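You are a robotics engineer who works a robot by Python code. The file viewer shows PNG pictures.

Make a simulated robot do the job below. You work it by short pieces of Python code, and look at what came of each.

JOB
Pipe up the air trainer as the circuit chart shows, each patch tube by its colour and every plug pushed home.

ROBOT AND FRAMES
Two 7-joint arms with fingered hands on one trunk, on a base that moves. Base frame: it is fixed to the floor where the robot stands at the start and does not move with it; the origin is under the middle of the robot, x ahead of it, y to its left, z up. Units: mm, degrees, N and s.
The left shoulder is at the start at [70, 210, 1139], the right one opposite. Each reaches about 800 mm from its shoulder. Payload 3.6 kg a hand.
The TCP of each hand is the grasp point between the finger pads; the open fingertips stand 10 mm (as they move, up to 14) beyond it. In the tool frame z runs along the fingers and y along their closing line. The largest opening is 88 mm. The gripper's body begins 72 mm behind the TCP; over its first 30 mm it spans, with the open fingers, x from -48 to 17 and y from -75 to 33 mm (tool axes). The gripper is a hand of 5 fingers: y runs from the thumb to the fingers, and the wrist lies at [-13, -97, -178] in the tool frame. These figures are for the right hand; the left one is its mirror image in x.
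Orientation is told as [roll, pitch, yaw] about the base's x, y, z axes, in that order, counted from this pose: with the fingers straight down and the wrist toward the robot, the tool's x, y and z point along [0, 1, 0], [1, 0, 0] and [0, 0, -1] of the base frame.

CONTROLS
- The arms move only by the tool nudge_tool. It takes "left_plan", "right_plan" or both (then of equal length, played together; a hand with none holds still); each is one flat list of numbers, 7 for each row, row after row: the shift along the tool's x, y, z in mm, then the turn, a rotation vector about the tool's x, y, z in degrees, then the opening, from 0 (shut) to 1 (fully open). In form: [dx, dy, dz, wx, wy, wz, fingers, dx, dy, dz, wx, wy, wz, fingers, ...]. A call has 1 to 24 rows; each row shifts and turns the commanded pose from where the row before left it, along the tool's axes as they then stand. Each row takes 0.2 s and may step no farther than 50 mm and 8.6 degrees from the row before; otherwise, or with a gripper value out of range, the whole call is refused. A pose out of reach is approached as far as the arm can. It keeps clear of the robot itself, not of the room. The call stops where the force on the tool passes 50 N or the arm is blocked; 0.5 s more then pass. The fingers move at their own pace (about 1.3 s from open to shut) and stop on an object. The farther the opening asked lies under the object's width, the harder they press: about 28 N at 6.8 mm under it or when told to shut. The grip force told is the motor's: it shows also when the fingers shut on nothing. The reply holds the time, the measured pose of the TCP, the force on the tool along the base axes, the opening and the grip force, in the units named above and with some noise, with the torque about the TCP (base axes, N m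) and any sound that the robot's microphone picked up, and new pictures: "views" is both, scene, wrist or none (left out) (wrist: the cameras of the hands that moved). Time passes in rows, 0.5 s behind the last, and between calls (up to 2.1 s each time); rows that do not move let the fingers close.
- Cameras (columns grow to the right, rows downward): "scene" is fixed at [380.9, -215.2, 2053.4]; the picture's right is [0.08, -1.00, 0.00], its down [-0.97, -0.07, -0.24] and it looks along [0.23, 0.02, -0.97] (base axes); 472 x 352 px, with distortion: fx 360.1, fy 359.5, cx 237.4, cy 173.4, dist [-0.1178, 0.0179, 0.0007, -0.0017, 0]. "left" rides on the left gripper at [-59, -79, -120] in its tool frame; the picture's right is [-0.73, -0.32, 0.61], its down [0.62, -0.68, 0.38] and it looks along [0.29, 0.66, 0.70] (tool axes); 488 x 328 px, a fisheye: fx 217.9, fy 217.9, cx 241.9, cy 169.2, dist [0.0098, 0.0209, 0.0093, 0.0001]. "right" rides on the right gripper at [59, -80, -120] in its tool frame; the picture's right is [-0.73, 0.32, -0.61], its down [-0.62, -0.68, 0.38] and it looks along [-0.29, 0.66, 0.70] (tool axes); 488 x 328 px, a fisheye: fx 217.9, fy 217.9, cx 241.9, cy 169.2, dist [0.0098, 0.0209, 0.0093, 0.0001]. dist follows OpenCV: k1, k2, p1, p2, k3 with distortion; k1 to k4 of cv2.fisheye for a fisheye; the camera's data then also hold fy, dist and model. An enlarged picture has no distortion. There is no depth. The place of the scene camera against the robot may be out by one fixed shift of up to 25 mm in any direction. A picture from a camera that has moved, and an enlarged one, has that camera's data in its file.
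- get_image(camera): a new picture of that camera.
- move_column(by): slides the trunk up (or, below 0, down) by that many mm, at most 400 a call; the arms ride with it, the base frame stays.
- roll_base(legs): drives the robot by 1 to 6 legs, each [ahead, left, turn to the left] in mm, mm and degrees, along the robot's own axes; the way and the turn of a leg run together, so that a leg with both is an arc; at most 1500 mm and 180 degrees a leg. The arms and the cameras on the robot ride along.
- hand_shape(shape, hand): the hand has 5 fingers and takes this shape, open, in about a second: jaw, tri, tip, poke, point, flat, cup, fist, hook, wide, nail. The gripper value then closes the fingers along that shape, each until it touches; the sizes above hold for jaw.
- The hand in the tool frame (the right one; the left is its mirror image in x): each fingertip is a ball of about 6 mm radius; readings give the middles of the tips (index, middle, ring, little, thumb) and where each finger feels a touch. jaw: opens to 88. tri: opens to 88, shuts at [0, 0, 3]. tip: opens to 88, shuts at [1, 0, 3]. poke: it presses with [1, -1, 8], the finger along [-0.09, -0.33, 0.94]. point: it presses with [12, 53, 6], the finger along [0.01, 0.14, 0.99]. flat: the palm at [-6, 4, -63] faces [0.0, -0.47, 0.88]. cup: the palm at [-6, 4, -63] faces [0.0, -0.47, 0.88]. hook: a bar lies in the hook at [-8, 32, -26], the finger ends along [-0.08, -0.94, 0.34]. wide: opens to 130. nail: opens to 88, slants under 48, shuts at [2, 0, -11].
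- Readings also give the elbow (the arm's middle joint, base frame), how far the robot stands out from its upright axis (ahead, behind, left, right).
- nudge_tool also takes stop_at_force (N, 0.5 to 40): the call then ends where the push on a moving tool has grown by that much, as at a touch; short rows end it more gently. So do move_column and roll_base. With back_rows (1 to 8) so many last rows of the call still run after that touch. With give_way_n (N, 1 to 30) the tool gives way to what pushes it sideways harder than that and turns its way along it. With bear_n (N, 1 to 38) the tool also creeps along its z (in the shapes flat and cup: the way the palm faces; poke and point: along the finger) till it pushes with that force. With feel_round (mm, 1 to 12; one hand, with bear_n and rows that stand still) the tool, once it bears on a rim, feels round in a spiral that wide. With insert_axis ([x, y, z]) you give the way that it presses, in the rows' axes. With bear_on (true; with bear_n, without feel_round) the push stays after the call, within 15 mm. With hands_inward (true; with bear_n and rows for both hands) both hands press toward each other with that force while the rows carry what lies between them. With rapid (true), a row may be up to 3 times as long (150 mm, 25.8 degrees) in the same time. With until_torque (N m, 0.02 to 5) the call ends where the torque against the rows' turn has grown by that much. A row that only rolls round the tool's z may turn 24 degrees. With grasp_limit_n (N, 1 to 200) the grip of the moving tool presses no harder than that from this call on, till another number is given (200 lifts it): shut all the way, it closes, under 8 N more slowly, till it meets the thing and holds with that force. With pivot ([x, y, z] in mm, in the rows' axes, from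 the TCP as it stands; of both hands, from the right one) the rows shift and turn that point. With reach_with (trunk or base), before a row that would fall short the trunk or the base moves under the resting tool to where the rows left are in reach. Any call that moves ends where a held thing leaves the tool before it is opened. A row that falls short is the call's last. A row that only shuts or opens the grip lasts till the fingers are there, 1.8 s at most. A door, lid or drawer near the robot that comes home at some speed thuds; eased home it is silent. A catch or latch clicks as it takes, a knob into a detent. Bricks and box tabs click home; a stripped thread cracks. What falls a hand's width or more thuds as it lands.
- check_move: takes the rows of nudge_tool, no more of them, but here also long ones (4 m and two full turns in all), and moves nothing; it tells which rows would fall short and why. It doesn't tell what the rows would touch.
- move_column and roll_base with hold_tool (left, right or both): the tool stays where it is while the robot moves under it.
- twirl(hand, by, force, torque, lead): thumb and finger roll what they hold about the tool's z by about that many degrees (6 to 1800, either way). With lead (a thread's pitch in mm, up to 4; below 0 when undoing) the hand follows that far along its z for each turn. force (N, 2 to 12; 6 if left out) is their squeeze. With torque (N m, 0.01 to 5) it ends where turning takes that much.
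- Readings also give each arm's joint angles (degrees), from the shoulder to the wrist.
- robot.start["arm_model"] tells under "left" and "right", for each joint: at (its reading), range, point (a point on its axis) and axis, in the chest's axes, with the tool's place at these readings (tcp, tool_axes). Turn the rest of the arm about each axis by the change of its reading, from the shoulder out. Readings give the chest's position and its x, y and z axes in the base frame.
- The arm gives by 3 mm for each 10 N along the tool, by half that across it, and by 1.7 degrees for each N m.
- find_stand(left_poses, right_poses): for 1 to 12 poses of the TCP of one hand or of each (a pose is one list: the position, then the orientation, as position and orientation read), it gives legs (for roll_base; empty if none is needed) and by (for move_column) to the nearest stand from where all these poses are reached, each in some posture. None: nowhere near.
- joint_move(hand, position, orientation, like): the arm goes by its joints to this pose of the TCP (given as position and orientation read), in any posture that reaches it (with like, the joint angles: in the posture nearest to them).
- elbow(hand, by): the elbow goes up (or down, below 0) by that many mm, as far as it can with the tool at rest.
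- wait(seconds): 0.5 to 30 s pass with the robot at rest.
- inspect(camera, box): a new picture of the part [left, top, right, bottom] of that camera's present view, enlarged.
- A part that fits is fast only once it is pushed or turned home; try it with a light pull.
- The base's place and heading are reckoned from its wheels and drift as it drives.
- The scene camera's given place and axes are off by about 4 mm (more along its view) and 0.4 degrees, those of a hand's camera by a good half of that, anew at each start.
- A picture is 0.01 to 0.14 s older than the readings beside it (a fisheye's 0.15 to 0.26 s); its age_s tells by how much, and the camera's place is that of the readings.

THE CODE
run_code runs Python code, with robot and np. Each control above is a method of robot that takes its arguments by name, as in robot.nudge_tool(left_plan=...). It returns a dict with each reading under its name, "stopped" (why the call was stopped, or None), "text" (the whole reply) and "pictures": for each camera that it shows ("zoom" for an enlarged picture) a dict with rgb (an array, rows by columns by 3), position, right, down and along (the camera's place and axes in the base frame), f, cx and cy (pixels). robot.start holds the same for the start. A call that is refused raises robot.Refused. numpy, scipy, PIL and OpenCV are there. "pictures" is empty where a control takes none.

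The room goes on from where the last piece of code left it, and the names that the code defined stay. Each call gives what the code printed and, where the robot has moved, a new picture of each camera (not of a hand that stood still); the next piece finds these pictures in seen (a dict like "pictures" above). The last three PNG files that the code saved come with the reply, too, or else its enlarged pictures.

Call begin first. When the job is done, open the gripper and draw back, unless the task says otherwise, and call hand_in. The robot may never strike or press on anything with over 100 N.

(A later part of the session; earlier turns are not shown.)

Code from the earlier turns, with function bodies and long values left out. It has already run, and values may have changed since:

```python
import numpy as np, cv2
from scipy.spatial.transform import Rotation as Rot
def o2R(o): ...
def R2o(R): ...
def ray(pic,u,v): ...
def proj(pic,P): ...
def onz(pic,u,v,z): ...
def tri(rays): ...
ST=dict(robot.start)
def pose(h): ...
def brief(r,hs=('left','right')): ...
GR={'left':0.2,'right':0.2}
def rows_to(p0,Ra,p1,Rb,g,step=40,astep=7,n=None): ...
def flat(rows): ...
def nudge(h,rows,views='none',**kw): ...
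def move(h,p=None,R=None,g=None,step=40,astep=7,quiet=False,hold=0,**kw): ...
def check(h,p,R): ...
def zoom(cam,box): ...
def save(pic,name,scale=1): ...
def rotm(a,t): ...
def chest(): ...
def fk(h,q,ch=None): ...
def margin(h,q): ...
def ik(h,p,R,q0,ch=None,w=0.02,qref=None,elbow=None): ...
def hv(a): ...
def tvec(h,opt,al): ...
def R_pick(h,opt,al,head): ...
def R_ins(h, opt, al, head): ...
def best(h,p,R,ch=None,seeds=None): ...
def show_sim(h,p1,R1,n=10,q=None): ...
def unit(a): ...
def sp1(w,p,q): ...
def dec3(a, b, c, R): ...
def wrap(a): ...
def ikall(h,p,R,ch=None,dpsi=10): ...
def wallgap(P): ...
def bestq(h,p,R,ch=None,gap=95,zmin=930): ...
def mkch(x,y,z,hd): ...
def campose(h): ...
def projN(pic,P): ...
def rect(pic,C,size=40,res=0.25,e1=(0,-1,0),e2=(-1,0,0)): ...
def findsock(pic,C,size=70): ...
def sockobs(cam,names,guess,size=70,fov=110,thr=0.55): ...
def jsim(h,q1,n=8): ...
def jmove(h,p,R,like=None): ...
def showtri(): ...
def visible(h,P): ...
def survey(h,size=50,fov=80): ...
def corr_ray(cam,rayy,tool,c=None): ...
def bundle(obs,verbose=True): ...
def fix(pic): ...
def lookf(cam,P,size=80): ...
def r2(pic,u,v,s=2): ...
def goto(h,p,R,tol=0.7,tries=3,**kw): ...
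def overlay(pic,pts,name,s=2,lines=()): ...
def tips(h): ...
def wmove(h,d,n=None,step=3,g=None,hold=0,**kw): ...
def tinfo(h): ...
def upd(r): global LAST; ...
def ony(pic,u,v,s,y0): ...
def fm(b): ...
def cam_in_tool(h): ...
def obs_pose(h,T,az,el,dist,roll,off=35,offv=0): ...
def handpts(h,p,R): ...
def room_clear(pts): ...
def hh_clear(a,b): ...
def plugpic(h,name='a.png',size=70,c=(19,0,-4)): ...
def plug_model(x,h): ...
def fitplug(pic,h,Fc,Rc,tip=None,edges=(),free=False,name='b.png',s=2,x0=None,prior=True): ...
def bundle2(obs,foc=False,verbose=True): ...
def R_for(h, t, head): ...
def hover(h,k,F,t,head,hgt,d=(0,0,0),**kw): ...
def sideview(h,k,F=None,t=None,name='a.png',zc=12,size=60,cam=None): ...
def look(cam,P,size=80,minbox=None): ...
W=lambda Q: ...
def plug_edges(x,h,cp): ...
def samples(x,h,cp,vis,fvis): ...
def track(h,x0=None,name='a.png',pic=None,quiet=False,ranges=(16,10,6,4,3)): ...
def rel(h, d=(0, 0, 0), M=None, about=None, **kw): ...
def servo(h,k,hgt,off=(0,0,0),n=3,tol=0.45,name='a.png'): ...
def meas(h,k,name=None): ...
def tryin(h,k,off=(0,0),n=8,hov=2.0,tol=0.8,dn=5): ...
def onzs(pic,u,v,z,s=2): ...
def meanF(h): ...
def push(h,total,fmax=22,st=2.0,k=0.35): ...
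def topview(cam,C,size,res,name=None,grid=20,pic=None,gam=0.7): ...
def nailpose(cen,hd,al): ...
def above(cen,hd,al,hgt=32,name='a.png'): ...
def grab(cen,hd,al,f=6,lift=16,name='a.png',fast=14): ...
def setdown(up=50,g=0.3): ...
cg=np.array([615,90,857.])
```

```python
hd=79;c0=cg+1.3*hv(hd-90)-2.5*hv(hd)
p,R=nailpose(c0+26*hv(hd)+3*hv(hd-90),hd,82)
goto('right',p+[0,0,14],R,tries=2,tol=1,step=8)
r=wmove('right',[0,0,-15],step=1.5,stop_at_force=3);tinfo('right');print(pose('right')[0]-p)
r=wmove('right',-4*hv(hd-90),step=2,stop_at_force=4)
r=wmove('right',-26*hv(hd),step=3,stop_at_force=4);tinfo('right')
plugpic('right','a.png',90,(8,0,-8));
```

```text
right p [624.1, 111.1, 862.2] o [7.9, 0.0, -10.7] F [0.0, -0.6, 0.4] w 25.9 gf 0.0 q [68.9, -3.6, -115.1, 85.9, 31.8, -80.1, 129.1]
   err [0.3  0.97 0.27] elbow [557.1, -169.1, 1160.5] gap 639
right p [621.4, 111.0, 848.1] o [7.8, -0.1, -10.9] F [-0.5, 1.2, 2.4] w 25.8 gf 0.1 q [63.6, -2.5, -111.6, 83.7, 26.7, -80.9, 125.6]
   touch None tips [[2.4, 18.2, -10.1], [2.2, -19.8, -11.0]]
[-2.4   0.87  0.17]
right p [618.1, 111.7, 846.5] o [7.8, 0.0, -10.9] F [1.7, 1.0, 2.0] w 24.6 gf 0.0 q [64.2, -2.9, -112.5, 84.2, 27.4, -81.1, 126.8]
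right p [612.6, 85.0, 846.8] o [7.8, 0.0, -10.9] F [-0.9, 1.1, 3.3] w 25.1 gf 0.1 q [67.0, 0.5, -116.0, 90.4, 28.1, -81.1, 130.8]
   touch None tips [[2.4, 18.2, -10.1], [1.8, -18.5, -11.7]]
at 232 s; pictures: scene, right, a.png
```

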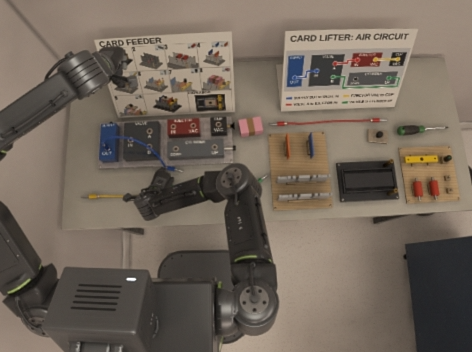

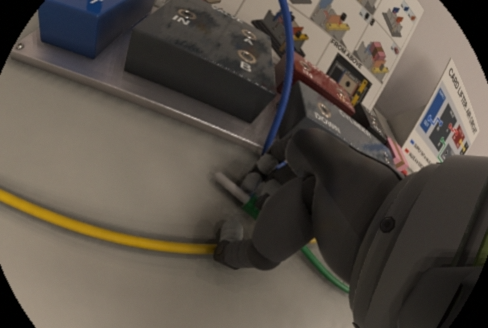

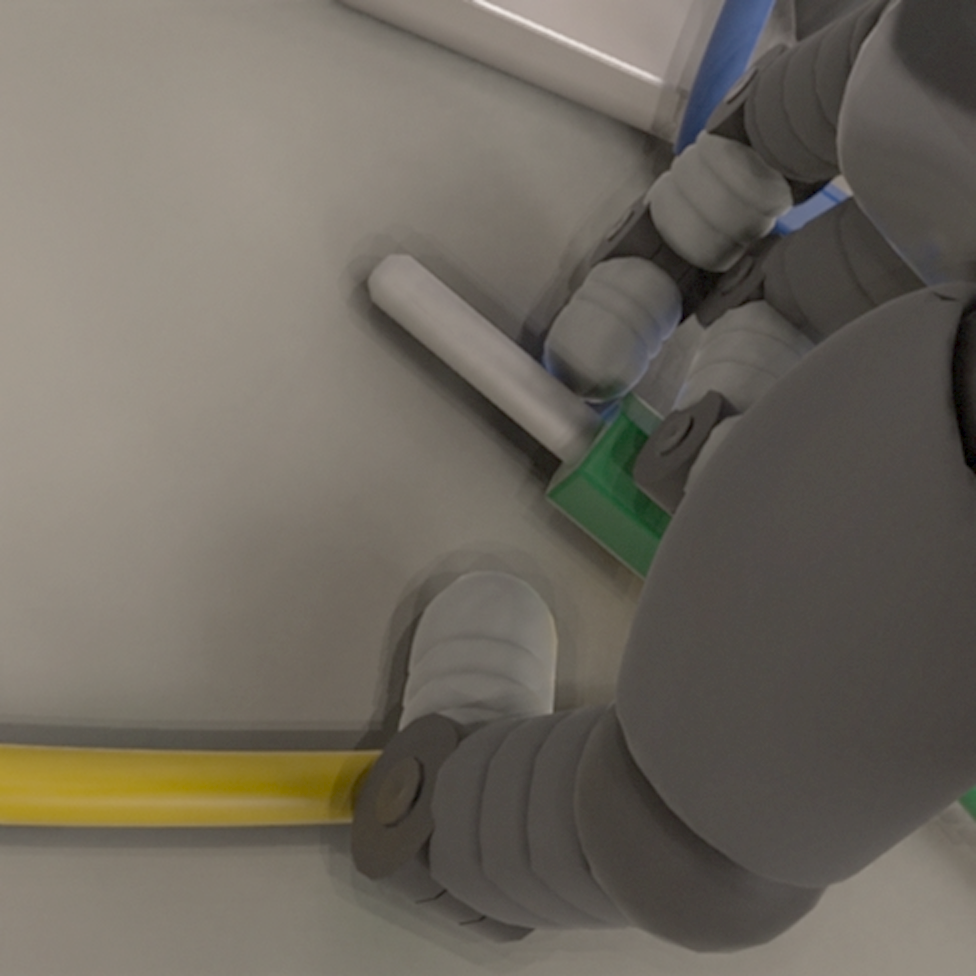

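```python
r=wmove('right',5.5*hv(hd-90)+[0,0,0.7],step=2)
r=wmove('right',-17*hv(hd),step=3,stop_at_force=4);tinfo('right')
z=plugpic('right','a.png',90,(8,0,-8))
r=wmove('right',[0,0,0],g=0.0,n=1,hold=3,grasp_limit_n=6,bear_n=3);tinfo('right')
r=wmove('right',[0,0,24],step=8);tinfo('right')
plugpic('right','b.png',90,(8,0,-8));
```

```text
right p [618.7, 84.5, 846.1] o [7.9, 0.0, -10.9] F [0.5, 0.0, 1.1] w 24.8 gf 0.2 q [67.3, 0.9, -115.8, 90.0, 28.2, -80.5, 130.2]
right p [616.4, 69.3, 846.4] o [7.9, 0.0, -10.9] F [-0.2, 0.5, 1.7] w 24.8 gf 0.1 q [67.4, 3.6, -116.3, 93.4, 27.0, -81.2, 131.0]
   touch None tips [[2.4, 18.2, -10.1], [1.3, -19.0, -11.5]]
right p [614.1, 69.2, 847.4] o [7.9, -0.1, -10.9] F [-1.0, -1.5, 3.5] w 8.3 gf 6.3 q [67.3, 3.5, -116.3, 93.3, 26.9, -81.1, 131.0]
   touch [[2.2, 4.0, -12.8], None, None, None, [2.5, -10.6, -10.0]] tips [[2.9, 7.8, -10.4], [2.0, -14.1, -11.6]]
right p [615.7, 69.0, 870.6] o [7.9, -0.1, -10.9] F [0.3, -0.1, -0.2] w 6.7 gf 5.8 q [73.7, 2.5, -119.2, 97.1, 32.1, -81.1, 134.6]
   touch [[3.2, 3.5, -11.2], None, None, None, [2.5, -9.9, -8.9]] tips [[3.2, 7.2, -10.1], [2.4, -14.9, -11.5]]
at 238 s; pictures: scene, right, a.png, b.png
```

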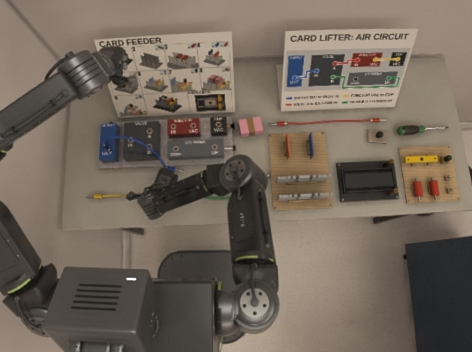

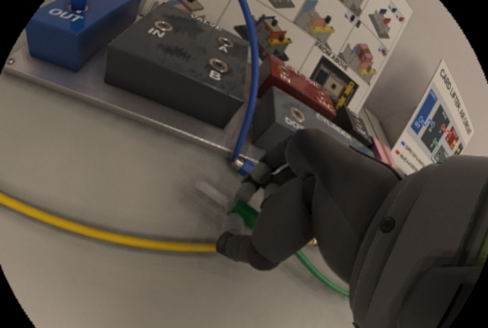

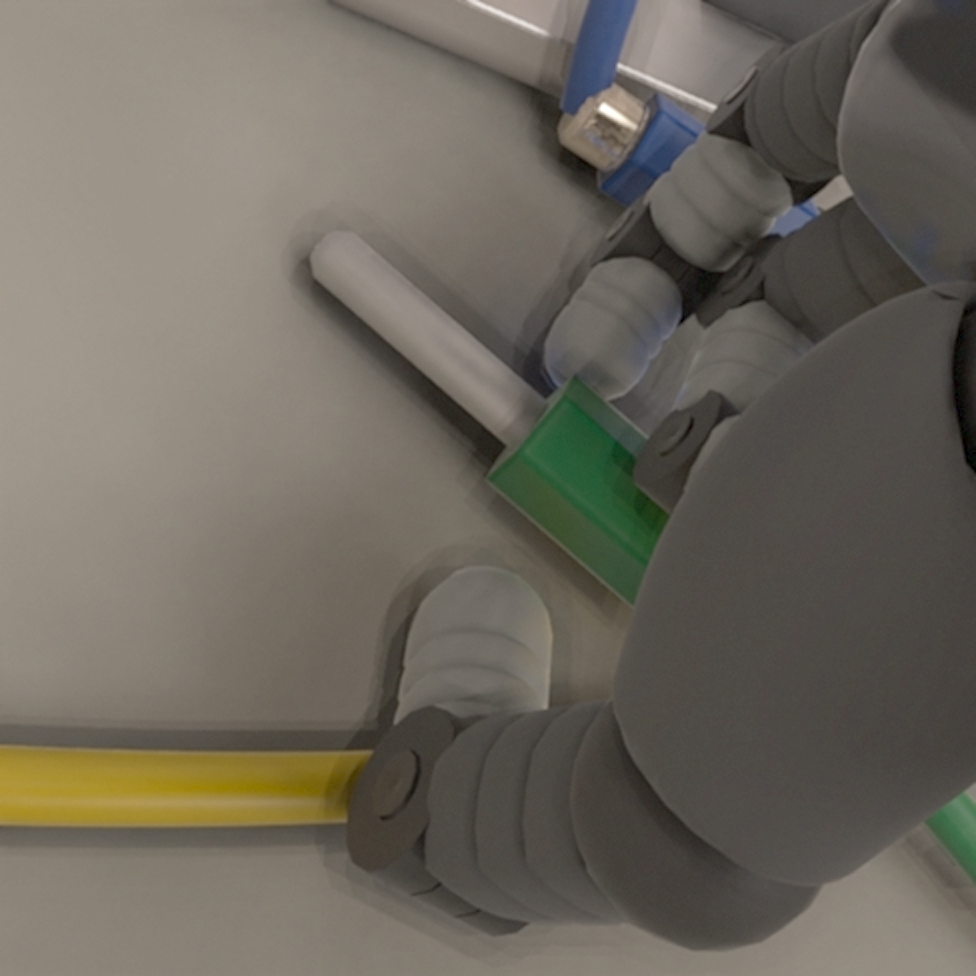

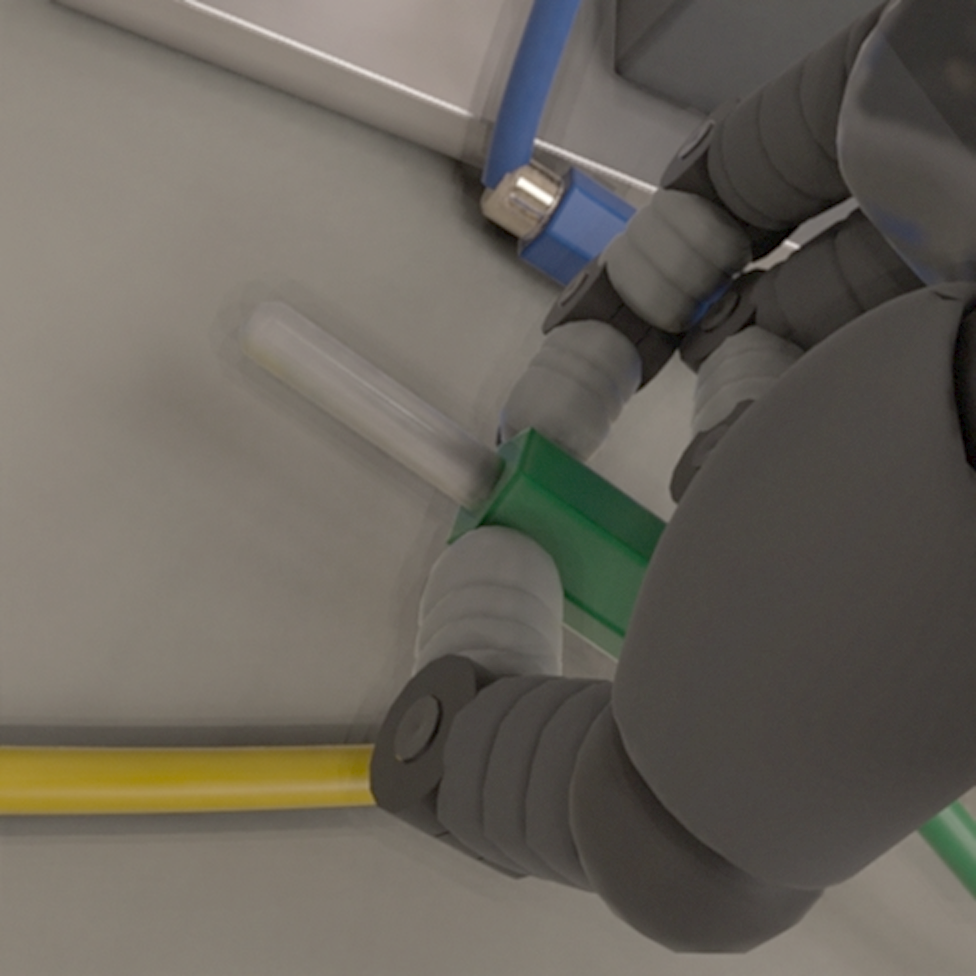

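```python
move('right',[600,70,895],R_pick('right','C',82,88),step=10,astep=4);tinfo('right')
move('right',[522,55,890],R_pick('right','C',80,112),step=10,astep=4);tinfo('right');print(ST['right_elbow'])
setdown(60)
move('right',[600,-90,980],R_pick('right','C',82,115),step=20);print(ST['right_elbow'])
topview('scene',[620,50,857],(680,360),0.5,'a.png',50);
```

```text
right p [599.2, 69.5, 893.8] o [8.3, 0.0, -2.4] F [0.1, 0.4, -1.3] w 6.6 gf 5.7 q [77.2, 5.1, -119.1, 105.2, 30.8, -79.7, 130.7]
   err [-0.8 -0.5 -1.2] ang 0.5
   touch [[3.5, 4.2, -11.2], None, None, None, [1.5, -9.5, -9.7]] tips [[3.2, 7.2, -10.1], [2.4, -14.9, -11.5]]
right p [521.9, 56.6, 890.9] o [9.8, 0.1, 22.2] F [0.1, -0.2, -1.0] w 6.6 gf 5.7 q [77.5, 10.4, -125.6, 119.9, 17.3, -71.9, 122.8]
   err [-0.1  1.6  0.9] ang 0.3
   touch [[2.7, 4.3, -10.5], None, None, None, [2.1, -9.8, -9.9]] tips [[3.2, 7.2, -10.1], [2.4, -14.9, -11.5]]
[580.7, -242.6, 1198.0]
right p [524.6, 55.2, 854.9] o [9.8, 0.2, 22.2] F [0.0, -0.3, -0.4] w 6.6 gf 5.6 q [67.8, 13.2, -122.4, 114.3, 11.4, -70.7, 116.6]
right p [521.8, 55.1, 848.2] o [9.8, 0.2, 22.2] F [-0.9, 0.4, 0.5] w 6.6 gf 5.9 q [66.6, 13.0, -122.7, 113.1, 10.4, -70.2, 116.6]
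STOPPED stopped in row 9 (right hand): the force on the tool changed by as much as was asked; the commanded pose now lies on the row's line, as far along as the tool got
right p [521.7, 55.2, 848.5] o [9.9, 0.2, 22.2] F [0.3, 0.7, -0.2] w 27.0 gf 0.0 q [66.6, 13.1, -122.6, 113.2, 10.4, -70.3, 116.6]
right p [522.3, 55.8, 906.8] o [9.9, 0.2, 22.2] F [-0.1, 0.4, 0.4] w 26.9 gf 0.1 q [72.4, 15.1, -118.2, 122.1, 17.2, -75.3, 114.3]
right p [599.5, -90.6, 978.8] o [7.8, -0.2, 24.9] F [0.4, -0.7, 0.1] w 26.9 gf 0.1 q [94.3, 47.5, -124.8, 135.3, 26.4, -54.4, 96.6]
   err [-0.5 -0.6 -1.2] ang 0.3
[526.4, -427.7, 1284.2]
at 252 s; pictures: scene, right, a.png
```

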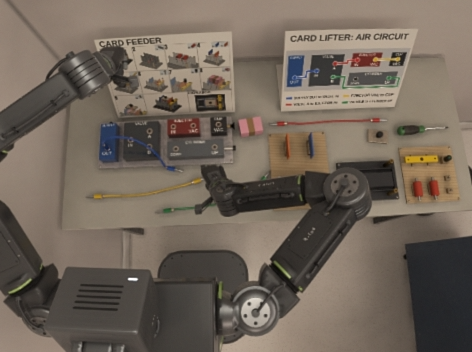

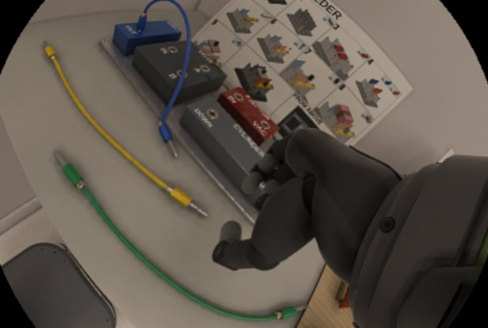

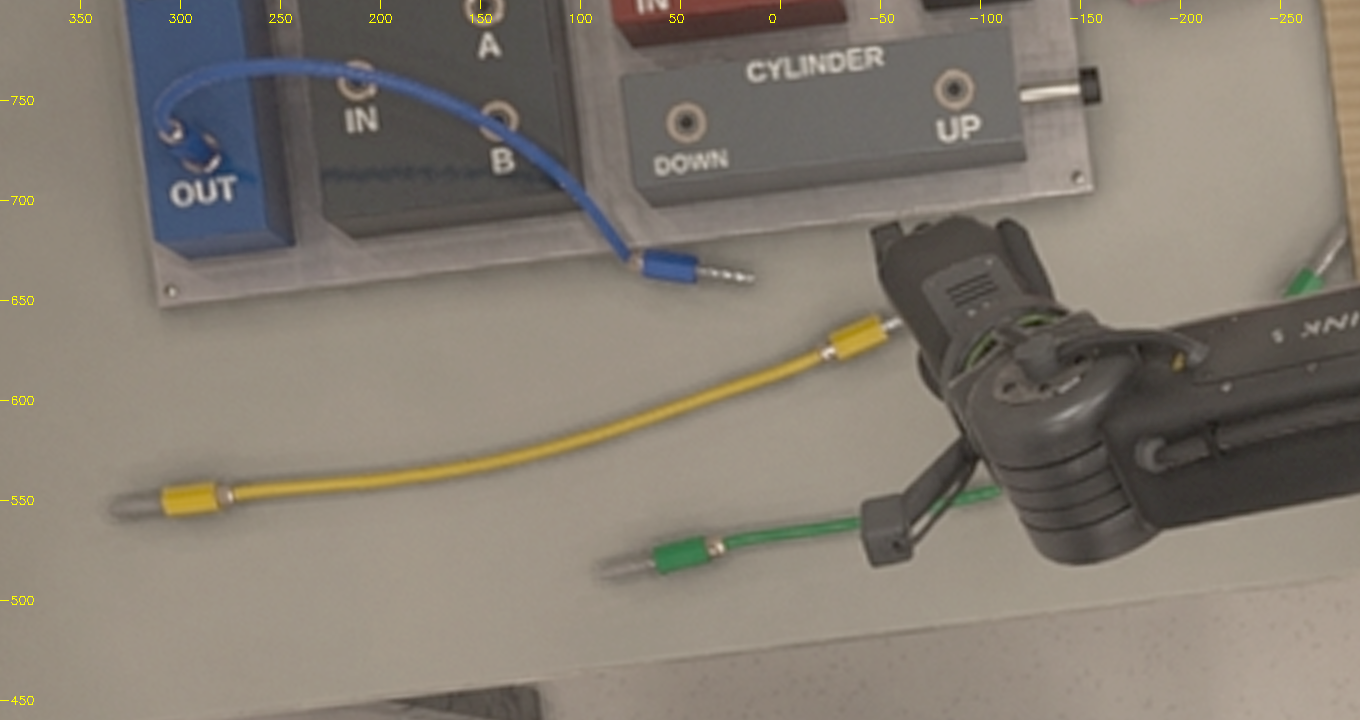

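```python
for cz in(1200,1240,1287):
    ch=(np.r_[chest()[0][:2],cz],chest()[1])
    print(cz,[[fm(bestq('right',*nailpose(c,hd,al),ch)) for al in(82,74)] for c,hd in[([550,296,857],96),([550,296,857],108),([590,150,857],102)]])
cy=np.array([631.5,-39,857.]);GR['right']=0.3
z=above(cy,111,82)
```

```text
1200 [['--', '--'], ['--', ' 2'], ['14', '18']]
1240 [['--', '--'], ['--', ' 1'], ['14', '18']]
1287 [['--', '--'], ['--', '--'], ['14', '20']]
right p [632.3, -40.3, 880.2] o [8.3, -0.2, 20.8] F [-0.6, 0.6, -0.1] w 26.9 gf 0.0 q [77.6, 32.6, -122.1, 113.7, 16.5, -52.7, 105.3]
   err [-0.4   0.44  0.27] elbow [559.9, -362.3, 1212.2] gap 833
at 255 s; pictures: scene, right, a.png
```

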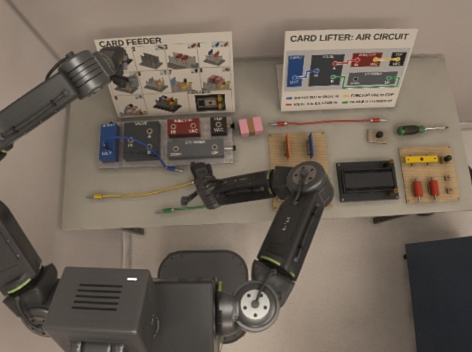

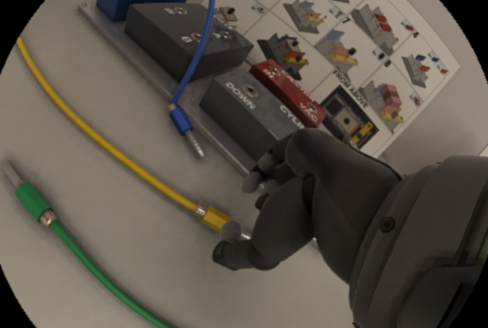

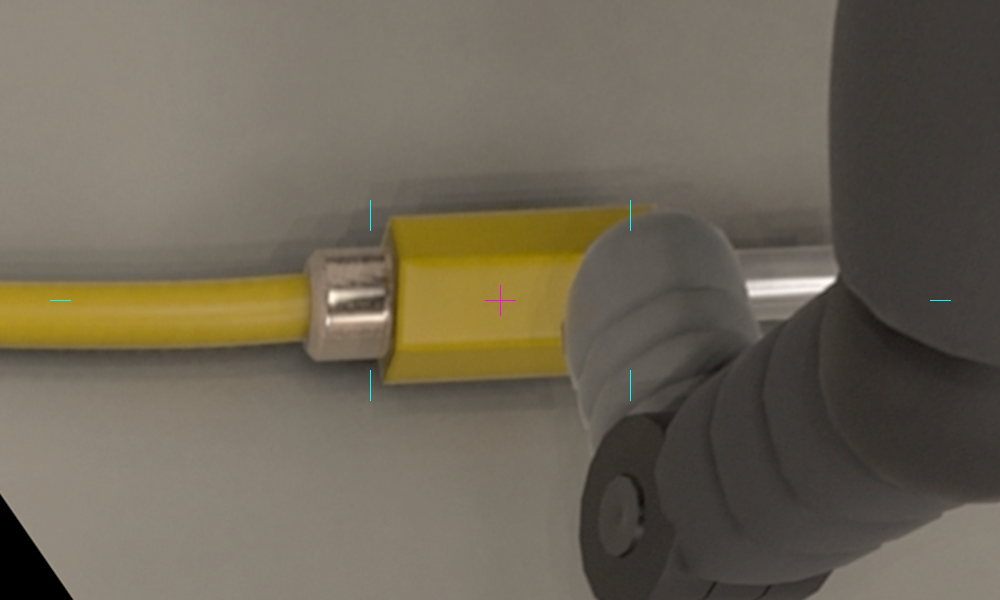

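```python
ok=grab(cy-2*hv(111),112,82)
if ok:
    move('right',[622,-110,868],R_pick('right','C',82,104),step=12,astep=4);tinfo('right')
    move('right',[622,-182,868],R_pick('right','C',82,100),step=12,astep=4);tinfo('right');print(ST['right_elbow'])
topview('scene',[620,50,857],(680,360),0.5,'b.png',50);
```

```text
right p [632.7, -43.0, 861.9] o [7.8, -0.2, 22.1] F [0.4, -0.3, 0.2] w 26.9 gf 0.1 q [75.2, 32.1, -122.4, 110.7, 14.2, -50.5, 104.6]
   err [-0.75 -0.41 -0.03] elbow [555.8, -356.4, 1200.6] gap 826
right p [634.9, -41.8, 845.4] o [7.8, -0.2, 22.1] F [-0.1, -0.4, 0.0] w 26.9 gf 0.0 q [72.6, 31.4, -121.9, 107.8, 12.4, -49.2, 104.7]
STOPPED stopped in row 15 (right hand): the force on the tool changed by as much as was asked; the commanded pose now lies on the row's line, as far along as the tool got
   touch None tips [[0.8, 19.8, -9.9], [2.7, -19.8, -9.9]]
   vs plan [ 1.45  0.79 -2.53]
right p [633.8, -41.6, 843.9] o [7.8, -0.3, 22.1] F [-0.4, -0.5, 3.1] w 10.4 gf 5.8 q [72.3, 31.3, -121.8, 107.5, 12.3, -49.2, 104.7]
   touch [[2.6, 5.8, -11.2], None, None, None, [0.8, -8.8, -10.1]] tips [[2.8, 8.8, -11.2], [2.3, -13.5, -11.8]]
right p [635.5, -42.7, 859.9] o [7.8, -0.3, 22.1] F [-0.1, -0.1, -0.5] w 8.7 gf 5.9 q [74.2, 32.5, -121.3, 110.2, 14.1, -50.4, 103.6]
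   touch [[3.8, 5.2, -12.3], None, None, None, [1.7, -9.4, -10.3]] tips [[4.3, 9.7, -10.8], [2.3, -13.5, -11.8]]
right p [622.0, -108.4, 868.0] o [8.0, 0.2, 14.1] F [0.2, 0.1, -0.9] w 8.6 gf 5.9 q [74.2, 44.1, -122.5, 119.0, 10.1, -54.4, 107.3]
   err [0.  1.6 0. ] ang 0.22
   touch [[4.5, 5.8, -11.9], None, None, None, [2.2, -9.3, -10.5]] tips [[4.3, 9.7, -10.8], [2.3, -13.5, -11.8]]
right p [622.4, -182.1, 866.5] o [8.3, 0.1, 10.4] F [0.4, -0.1, -0.6] w 8.6 gf 5.9 q [74.4, 56.9, -124.5, 120.9, 5.8, -48.1, 106.5]
   err [ 0.4 -0.1 -1.5] ang 0.51
   touch [[4.4, 4.8, -11.9], None, None, None, [1.4, -9.3, -10.5]] tips [[4.3, 9.7, -10.8], [2.3, -13.5, -11.8]]
[481.4, -469.2, 1217.6]
at 268 s; pictures: scene, right, a.png, b.png
```

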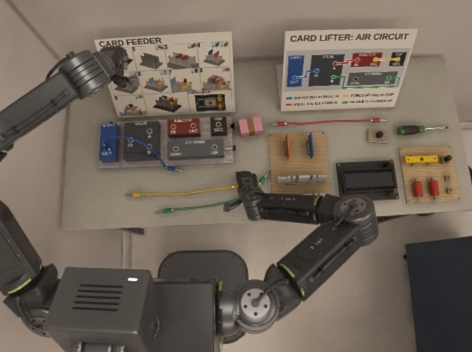

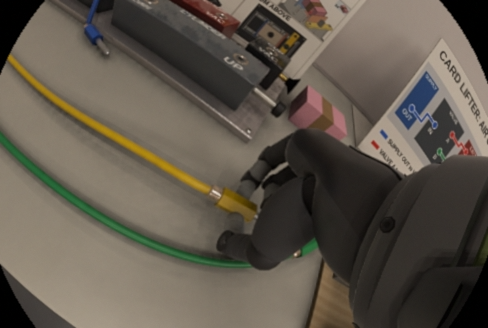

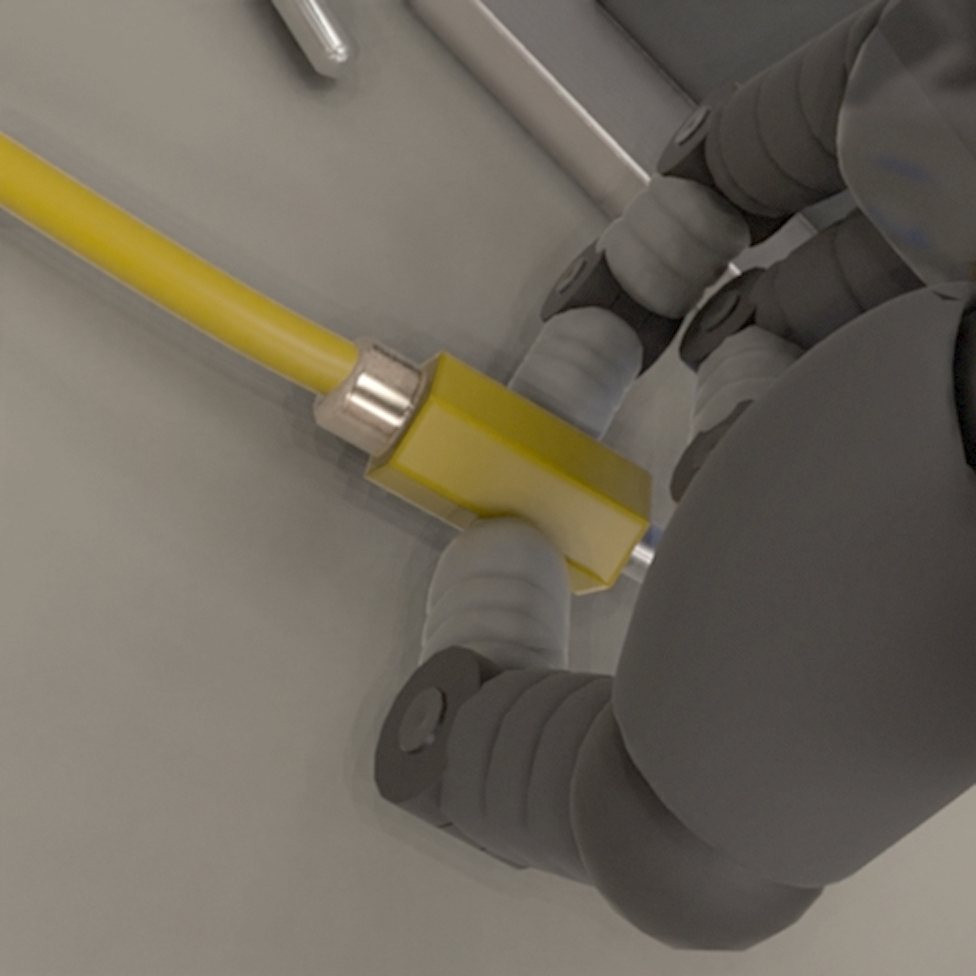

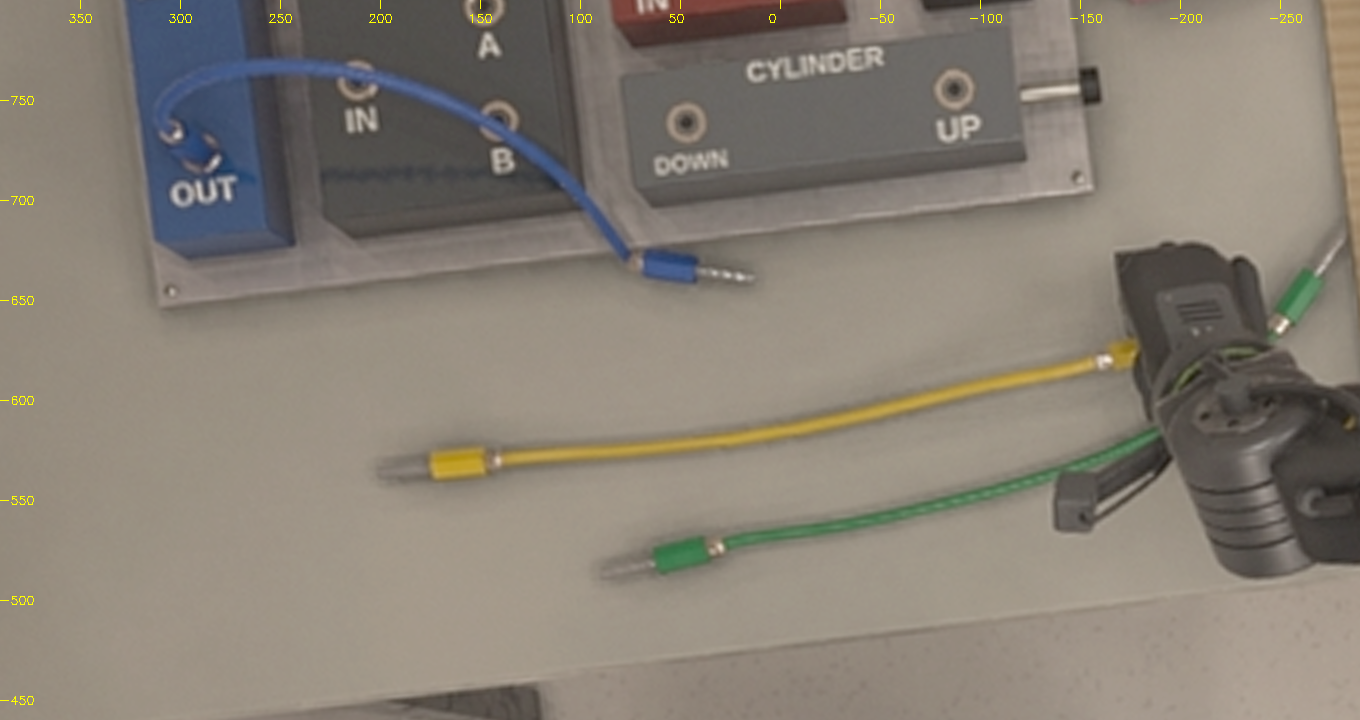

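```python
setdown(70)
move('right',[600,0,950],R_pick('right','C',80,105),step=25);print(ST['right_elbow'])
cy=np.array([568,161.5,857.])
move('right',[570,150,930],R_pick('right','C',78,97),step=25);print(ST['right_elbow'])
z=above(cy,96,77)
```

```text
right p [621.9, -183.2, 856.0] o [8.2, 0.2, 10.3] F [-0.4, 0.4, -0.7] w 8.6 gf 6.5 q [72.6, 56.1, -124.0, 119.2, 4.4, -47.6, 107.3]
right p [621.7, -183.2, 844.7] o [8.2, 0.2, 10.3] F [-0.2, 0.2, 1.8] w 8.6 gf 6.2 q [70.5, 55.3, -123.4, 117.2, 2.7, -46.8, 108.3]
right p [621.5, -182.9, 844.4] o [8.2, 0.2, 10.3] F [1.1, -0.1, 1.5] w 25.9 gf 0.0 q [70.4, 55.2, -123.4, 117.2, 2.7, -46.9, 108.3]
right p [621.5, -183.6, 914.8] o [8.2, 0.1, 10.3] F [-0.4, -0.8, -0.2] w 27.1 gf 0.1 q [83.0, 61.3, -125.1, 128.8, 14.5, -50.8, 100.4]
right p [602.4, 0.5, 949.1] o [9.9, 0.1, 14.7] F [-0.1, 0.3, 0.6] w 27.1 gf 0.1 q [79.6, 28.1, -113.8, 123.5, 25.0, -69.6, 109.5]
   err [ 2.4  0.5 -0.9] ang 0.33
[570.3, -331.8, 1223.9]
right p [569.4, 150.8, 930.9] o [12.0, -0.1, 7.4] F [-0.2, -0.8, -0.7] w 27.1 gf 0.1 q [72.2, -1.6, -109.6, 101.2, 28.6, -80.0, 119.7]
   err [-0.6  0.8  0.9] ang 0.41
[565.4, -175.9, 1182.6]
right p [568.6, 159.9, 879.4] o [13.3, 0.1, 5.9] F [0.5, 0.7, -0.4] w 27.1 gf 0.0 q [58.0, -1.1, -104.5, 93.0, 17.1, -78.7, 113.5]
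   err [-0.03 -0.4  -0.38] elbow [534.2, -182.9, 1116.8] gap 651
at 281 s; pictures: scene, right, a.png
```

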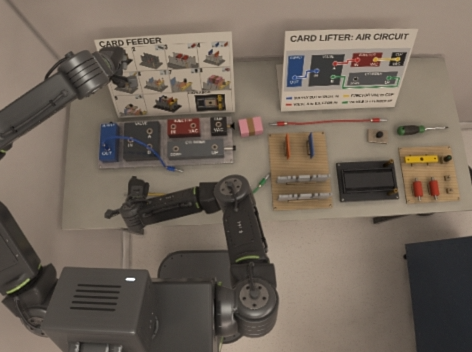

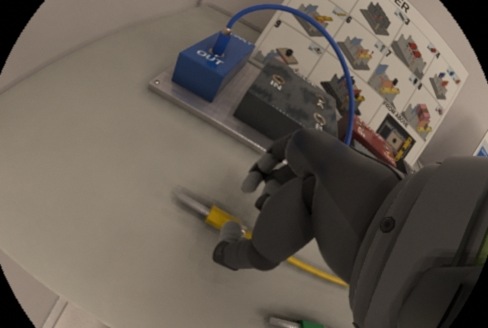

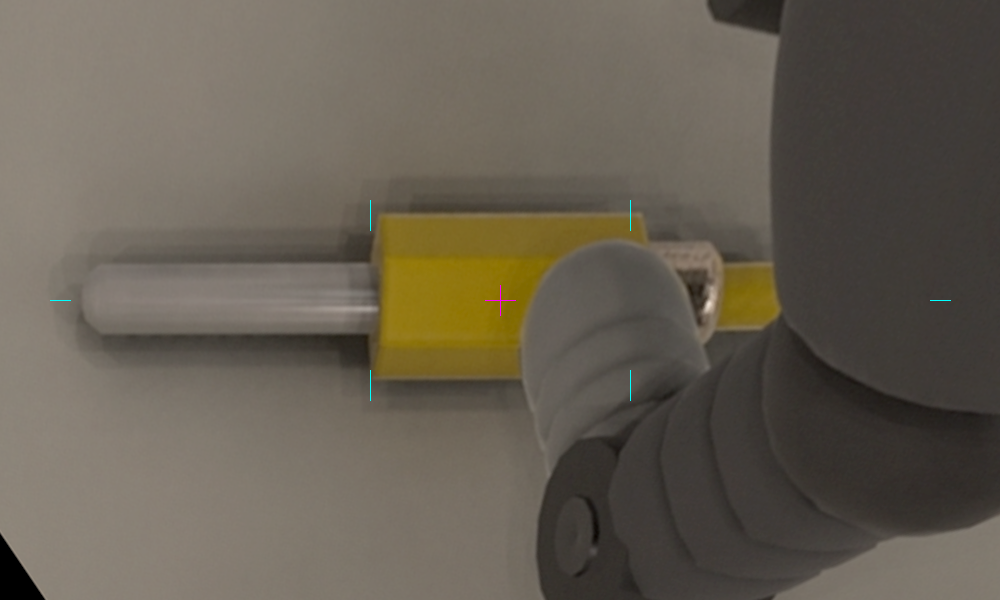

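```python
ok=grab(cy-1.0*hv(96),96,77,f=6.5,lift=24)
m=track('right',[16,-1.5,-7,79,0,0],name='b.png')
```

```text
right p [570.5, 158.9, 861.7] o [12.5, -0.1, 6.3] F [0.5, 0.3, 0.4] w 27.1 gf 0.0 q [56.4, -1.6, -105.5, 90.0, 15.6, -76.6, 112.9]
   err [ 1.77 -0.41 -0.08] elbow [529.7, -180.1, 1107.3] gap 647
right p [567.9, 158.9, 845.2] o [12.5, -0.1, 6.3] F [0.5, 0.2, 0.9] w 27.1 gf 0.0 q [52.1, -1.4, -103.7, 87.3, 11.9, -75.4, 110.6]
STOPPED stopped in row 16 (right hand): the force on the tool changed by as much as was asked; the commanded pose now lies on the row's line, as far along as the tool got
   touch [None, [-7.7, 2.6, -19.4], None, None, None] tips [[1.8, 20.2, -11.1], [2.3, -20.7, -11.0]]
   vs plan [-0.83 -0.41 -2.58]
right p [568.5, 160.7, 844.4] o [12.5, 0.0, 6.3] F [0.1, 0.2, 3.1] w 9.8 gf 6.9 q [51.9, -1.4, -103.6, 87.1, 11.8, -75.2, 110.5]
   touch [[3.1, 6.1, -11.8], None, None, None, [1.4, -9.7, -9.8]] tips [[3.2, 8.7, -11.3], [1.7, -12.4, -12.1]]
right p [568.9, 158.5, 867.9] o [12.5, -0.1, 6.4] F [-0.3, -0.1, -0.1] w 9.4 gf 6.7 q [53.4, -0.6, -101.8, 91.0, 13.2, -78.3, 109.3]
   touch [[2.6, 5.1, -12.1], None, None, None, [1.9, -9.3, -8.8]] tips [[3.2, 8.7, -11.3], [1.7, -12.4, -12.1]]
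   plug x [16.35 -1.48 -7.33 77.69  0.13 15.33] score 0.69 tip [45.66 -1.41 -0.94] ym -1.5000000000000004
at 290 s; pictures: scene, right, a.png, b.png
```

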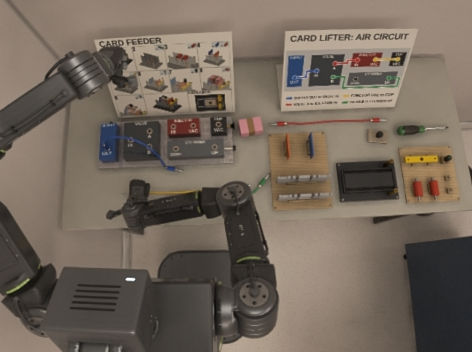

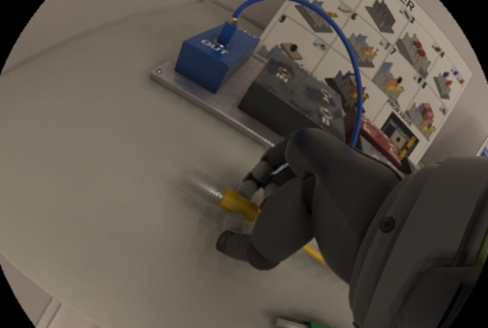

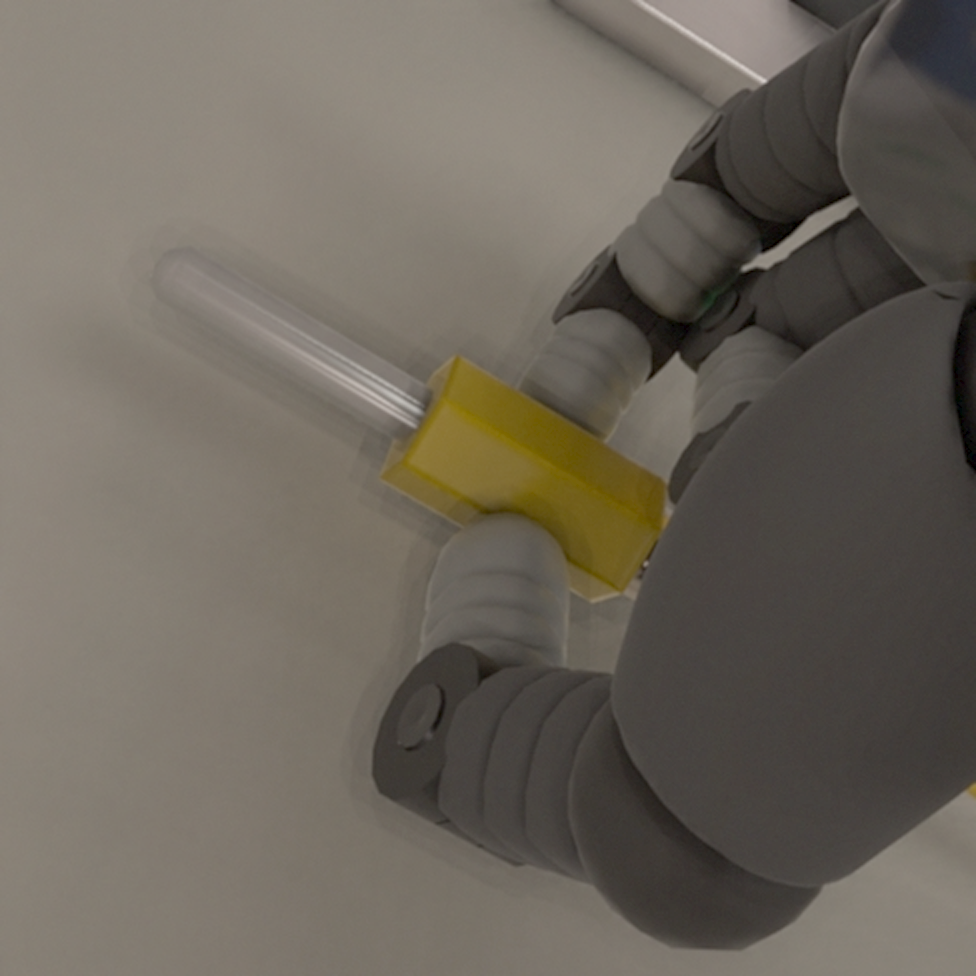

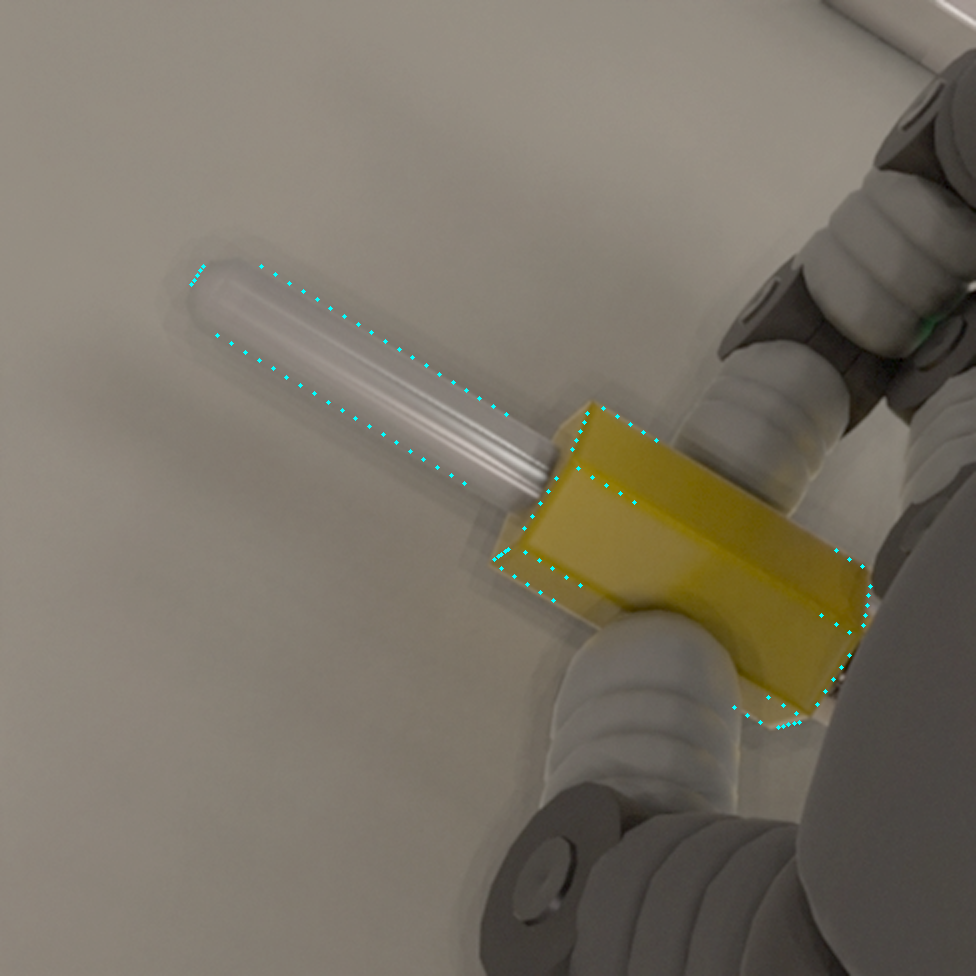

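```python
move('right',[585,125,940],R_pick('right','C',77,100),step=12,astep=4);tinfo('right')
Ri=R_ins('right','C',79,180)
p0,Ra=pose('right');rv=Rot.from_matrix(Ra.T@Ri).as_rotvec()
move('right',[640,70,990],Ra@Rot.from_rotvec(rv/2).as_matrix(),step=12,astep=5);tinfo('right');print(ST['right_elbow'])
move('right',[700,30,1010],Ri,step=12,astep=5);tinfo('right');print(ST['right_elbow'])
m=track('right')
topview('left',[680,-60,857],(440,320),0.4,'b.png',50);
```

```text
right p [583.3, 125.6, 938.7] o [13.2, 0.5, 9.7] F [-0.5, -1.5, 0.3] w 9.4 gf 6.4 q [62.9, 8.0, -98.5, 106.4, 22.1, -81.3, 106.0]
   err [-1.7  0.6 -1.3] ang 0.62
   touch [[3.1, 4.6, -11.8], None, None, None, [2.3, -8.9, -11.3]] tips [[3.2, 8.7, -11.3], [1.7, -12.4, -12.1]]
right p [641.5, 70.0, 990.5] o [-33.0, -17.7, 49.7] F [-0.5, 0.7, 0.3] w 8.9 gf 6.2 q [101.1, -5.8, -134.4, 115.3, 19.7, -81.4, 101.6]
   err [1.5 0.  0.5] ang 0.34
   touch [[2.9, 4.7, -12.1], None, None, None, [1.1, -7.9, -10.5]] tips [[3.2, 8.7, -11.3], [1.7, -12.4, -12.1]]
[578.7, -160.7, 1321.7]
right p [671.1, 53.2, 1000.2] o [-55.0, -13.3, 70.5] F [0.1, -0.6, -0.4] w 8.8 gf 6.5 q [106.3, -11.0, -146.4, 115.5, 8.1, -81.3, 93.7]
   err [-28.9  23.2  -9.8] ang 31.85
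   touch [[2.7, 4.5, -10.7], None, None, None, [2.0, -7.6, -10.6]] tips [[3.2, 8.7, -11.3], [2.9, -12.3, -11.6]]
[566.4, -140.2, 1344.8]
   plug x [16.3  -1.17 -6.95 84.83 -0.71  9.18] score 0.36 tip [46.17 -1.54 -4.25] ym -0.9499999999999998
at 300 s; pictures: scene, right, a.png, b.png
```

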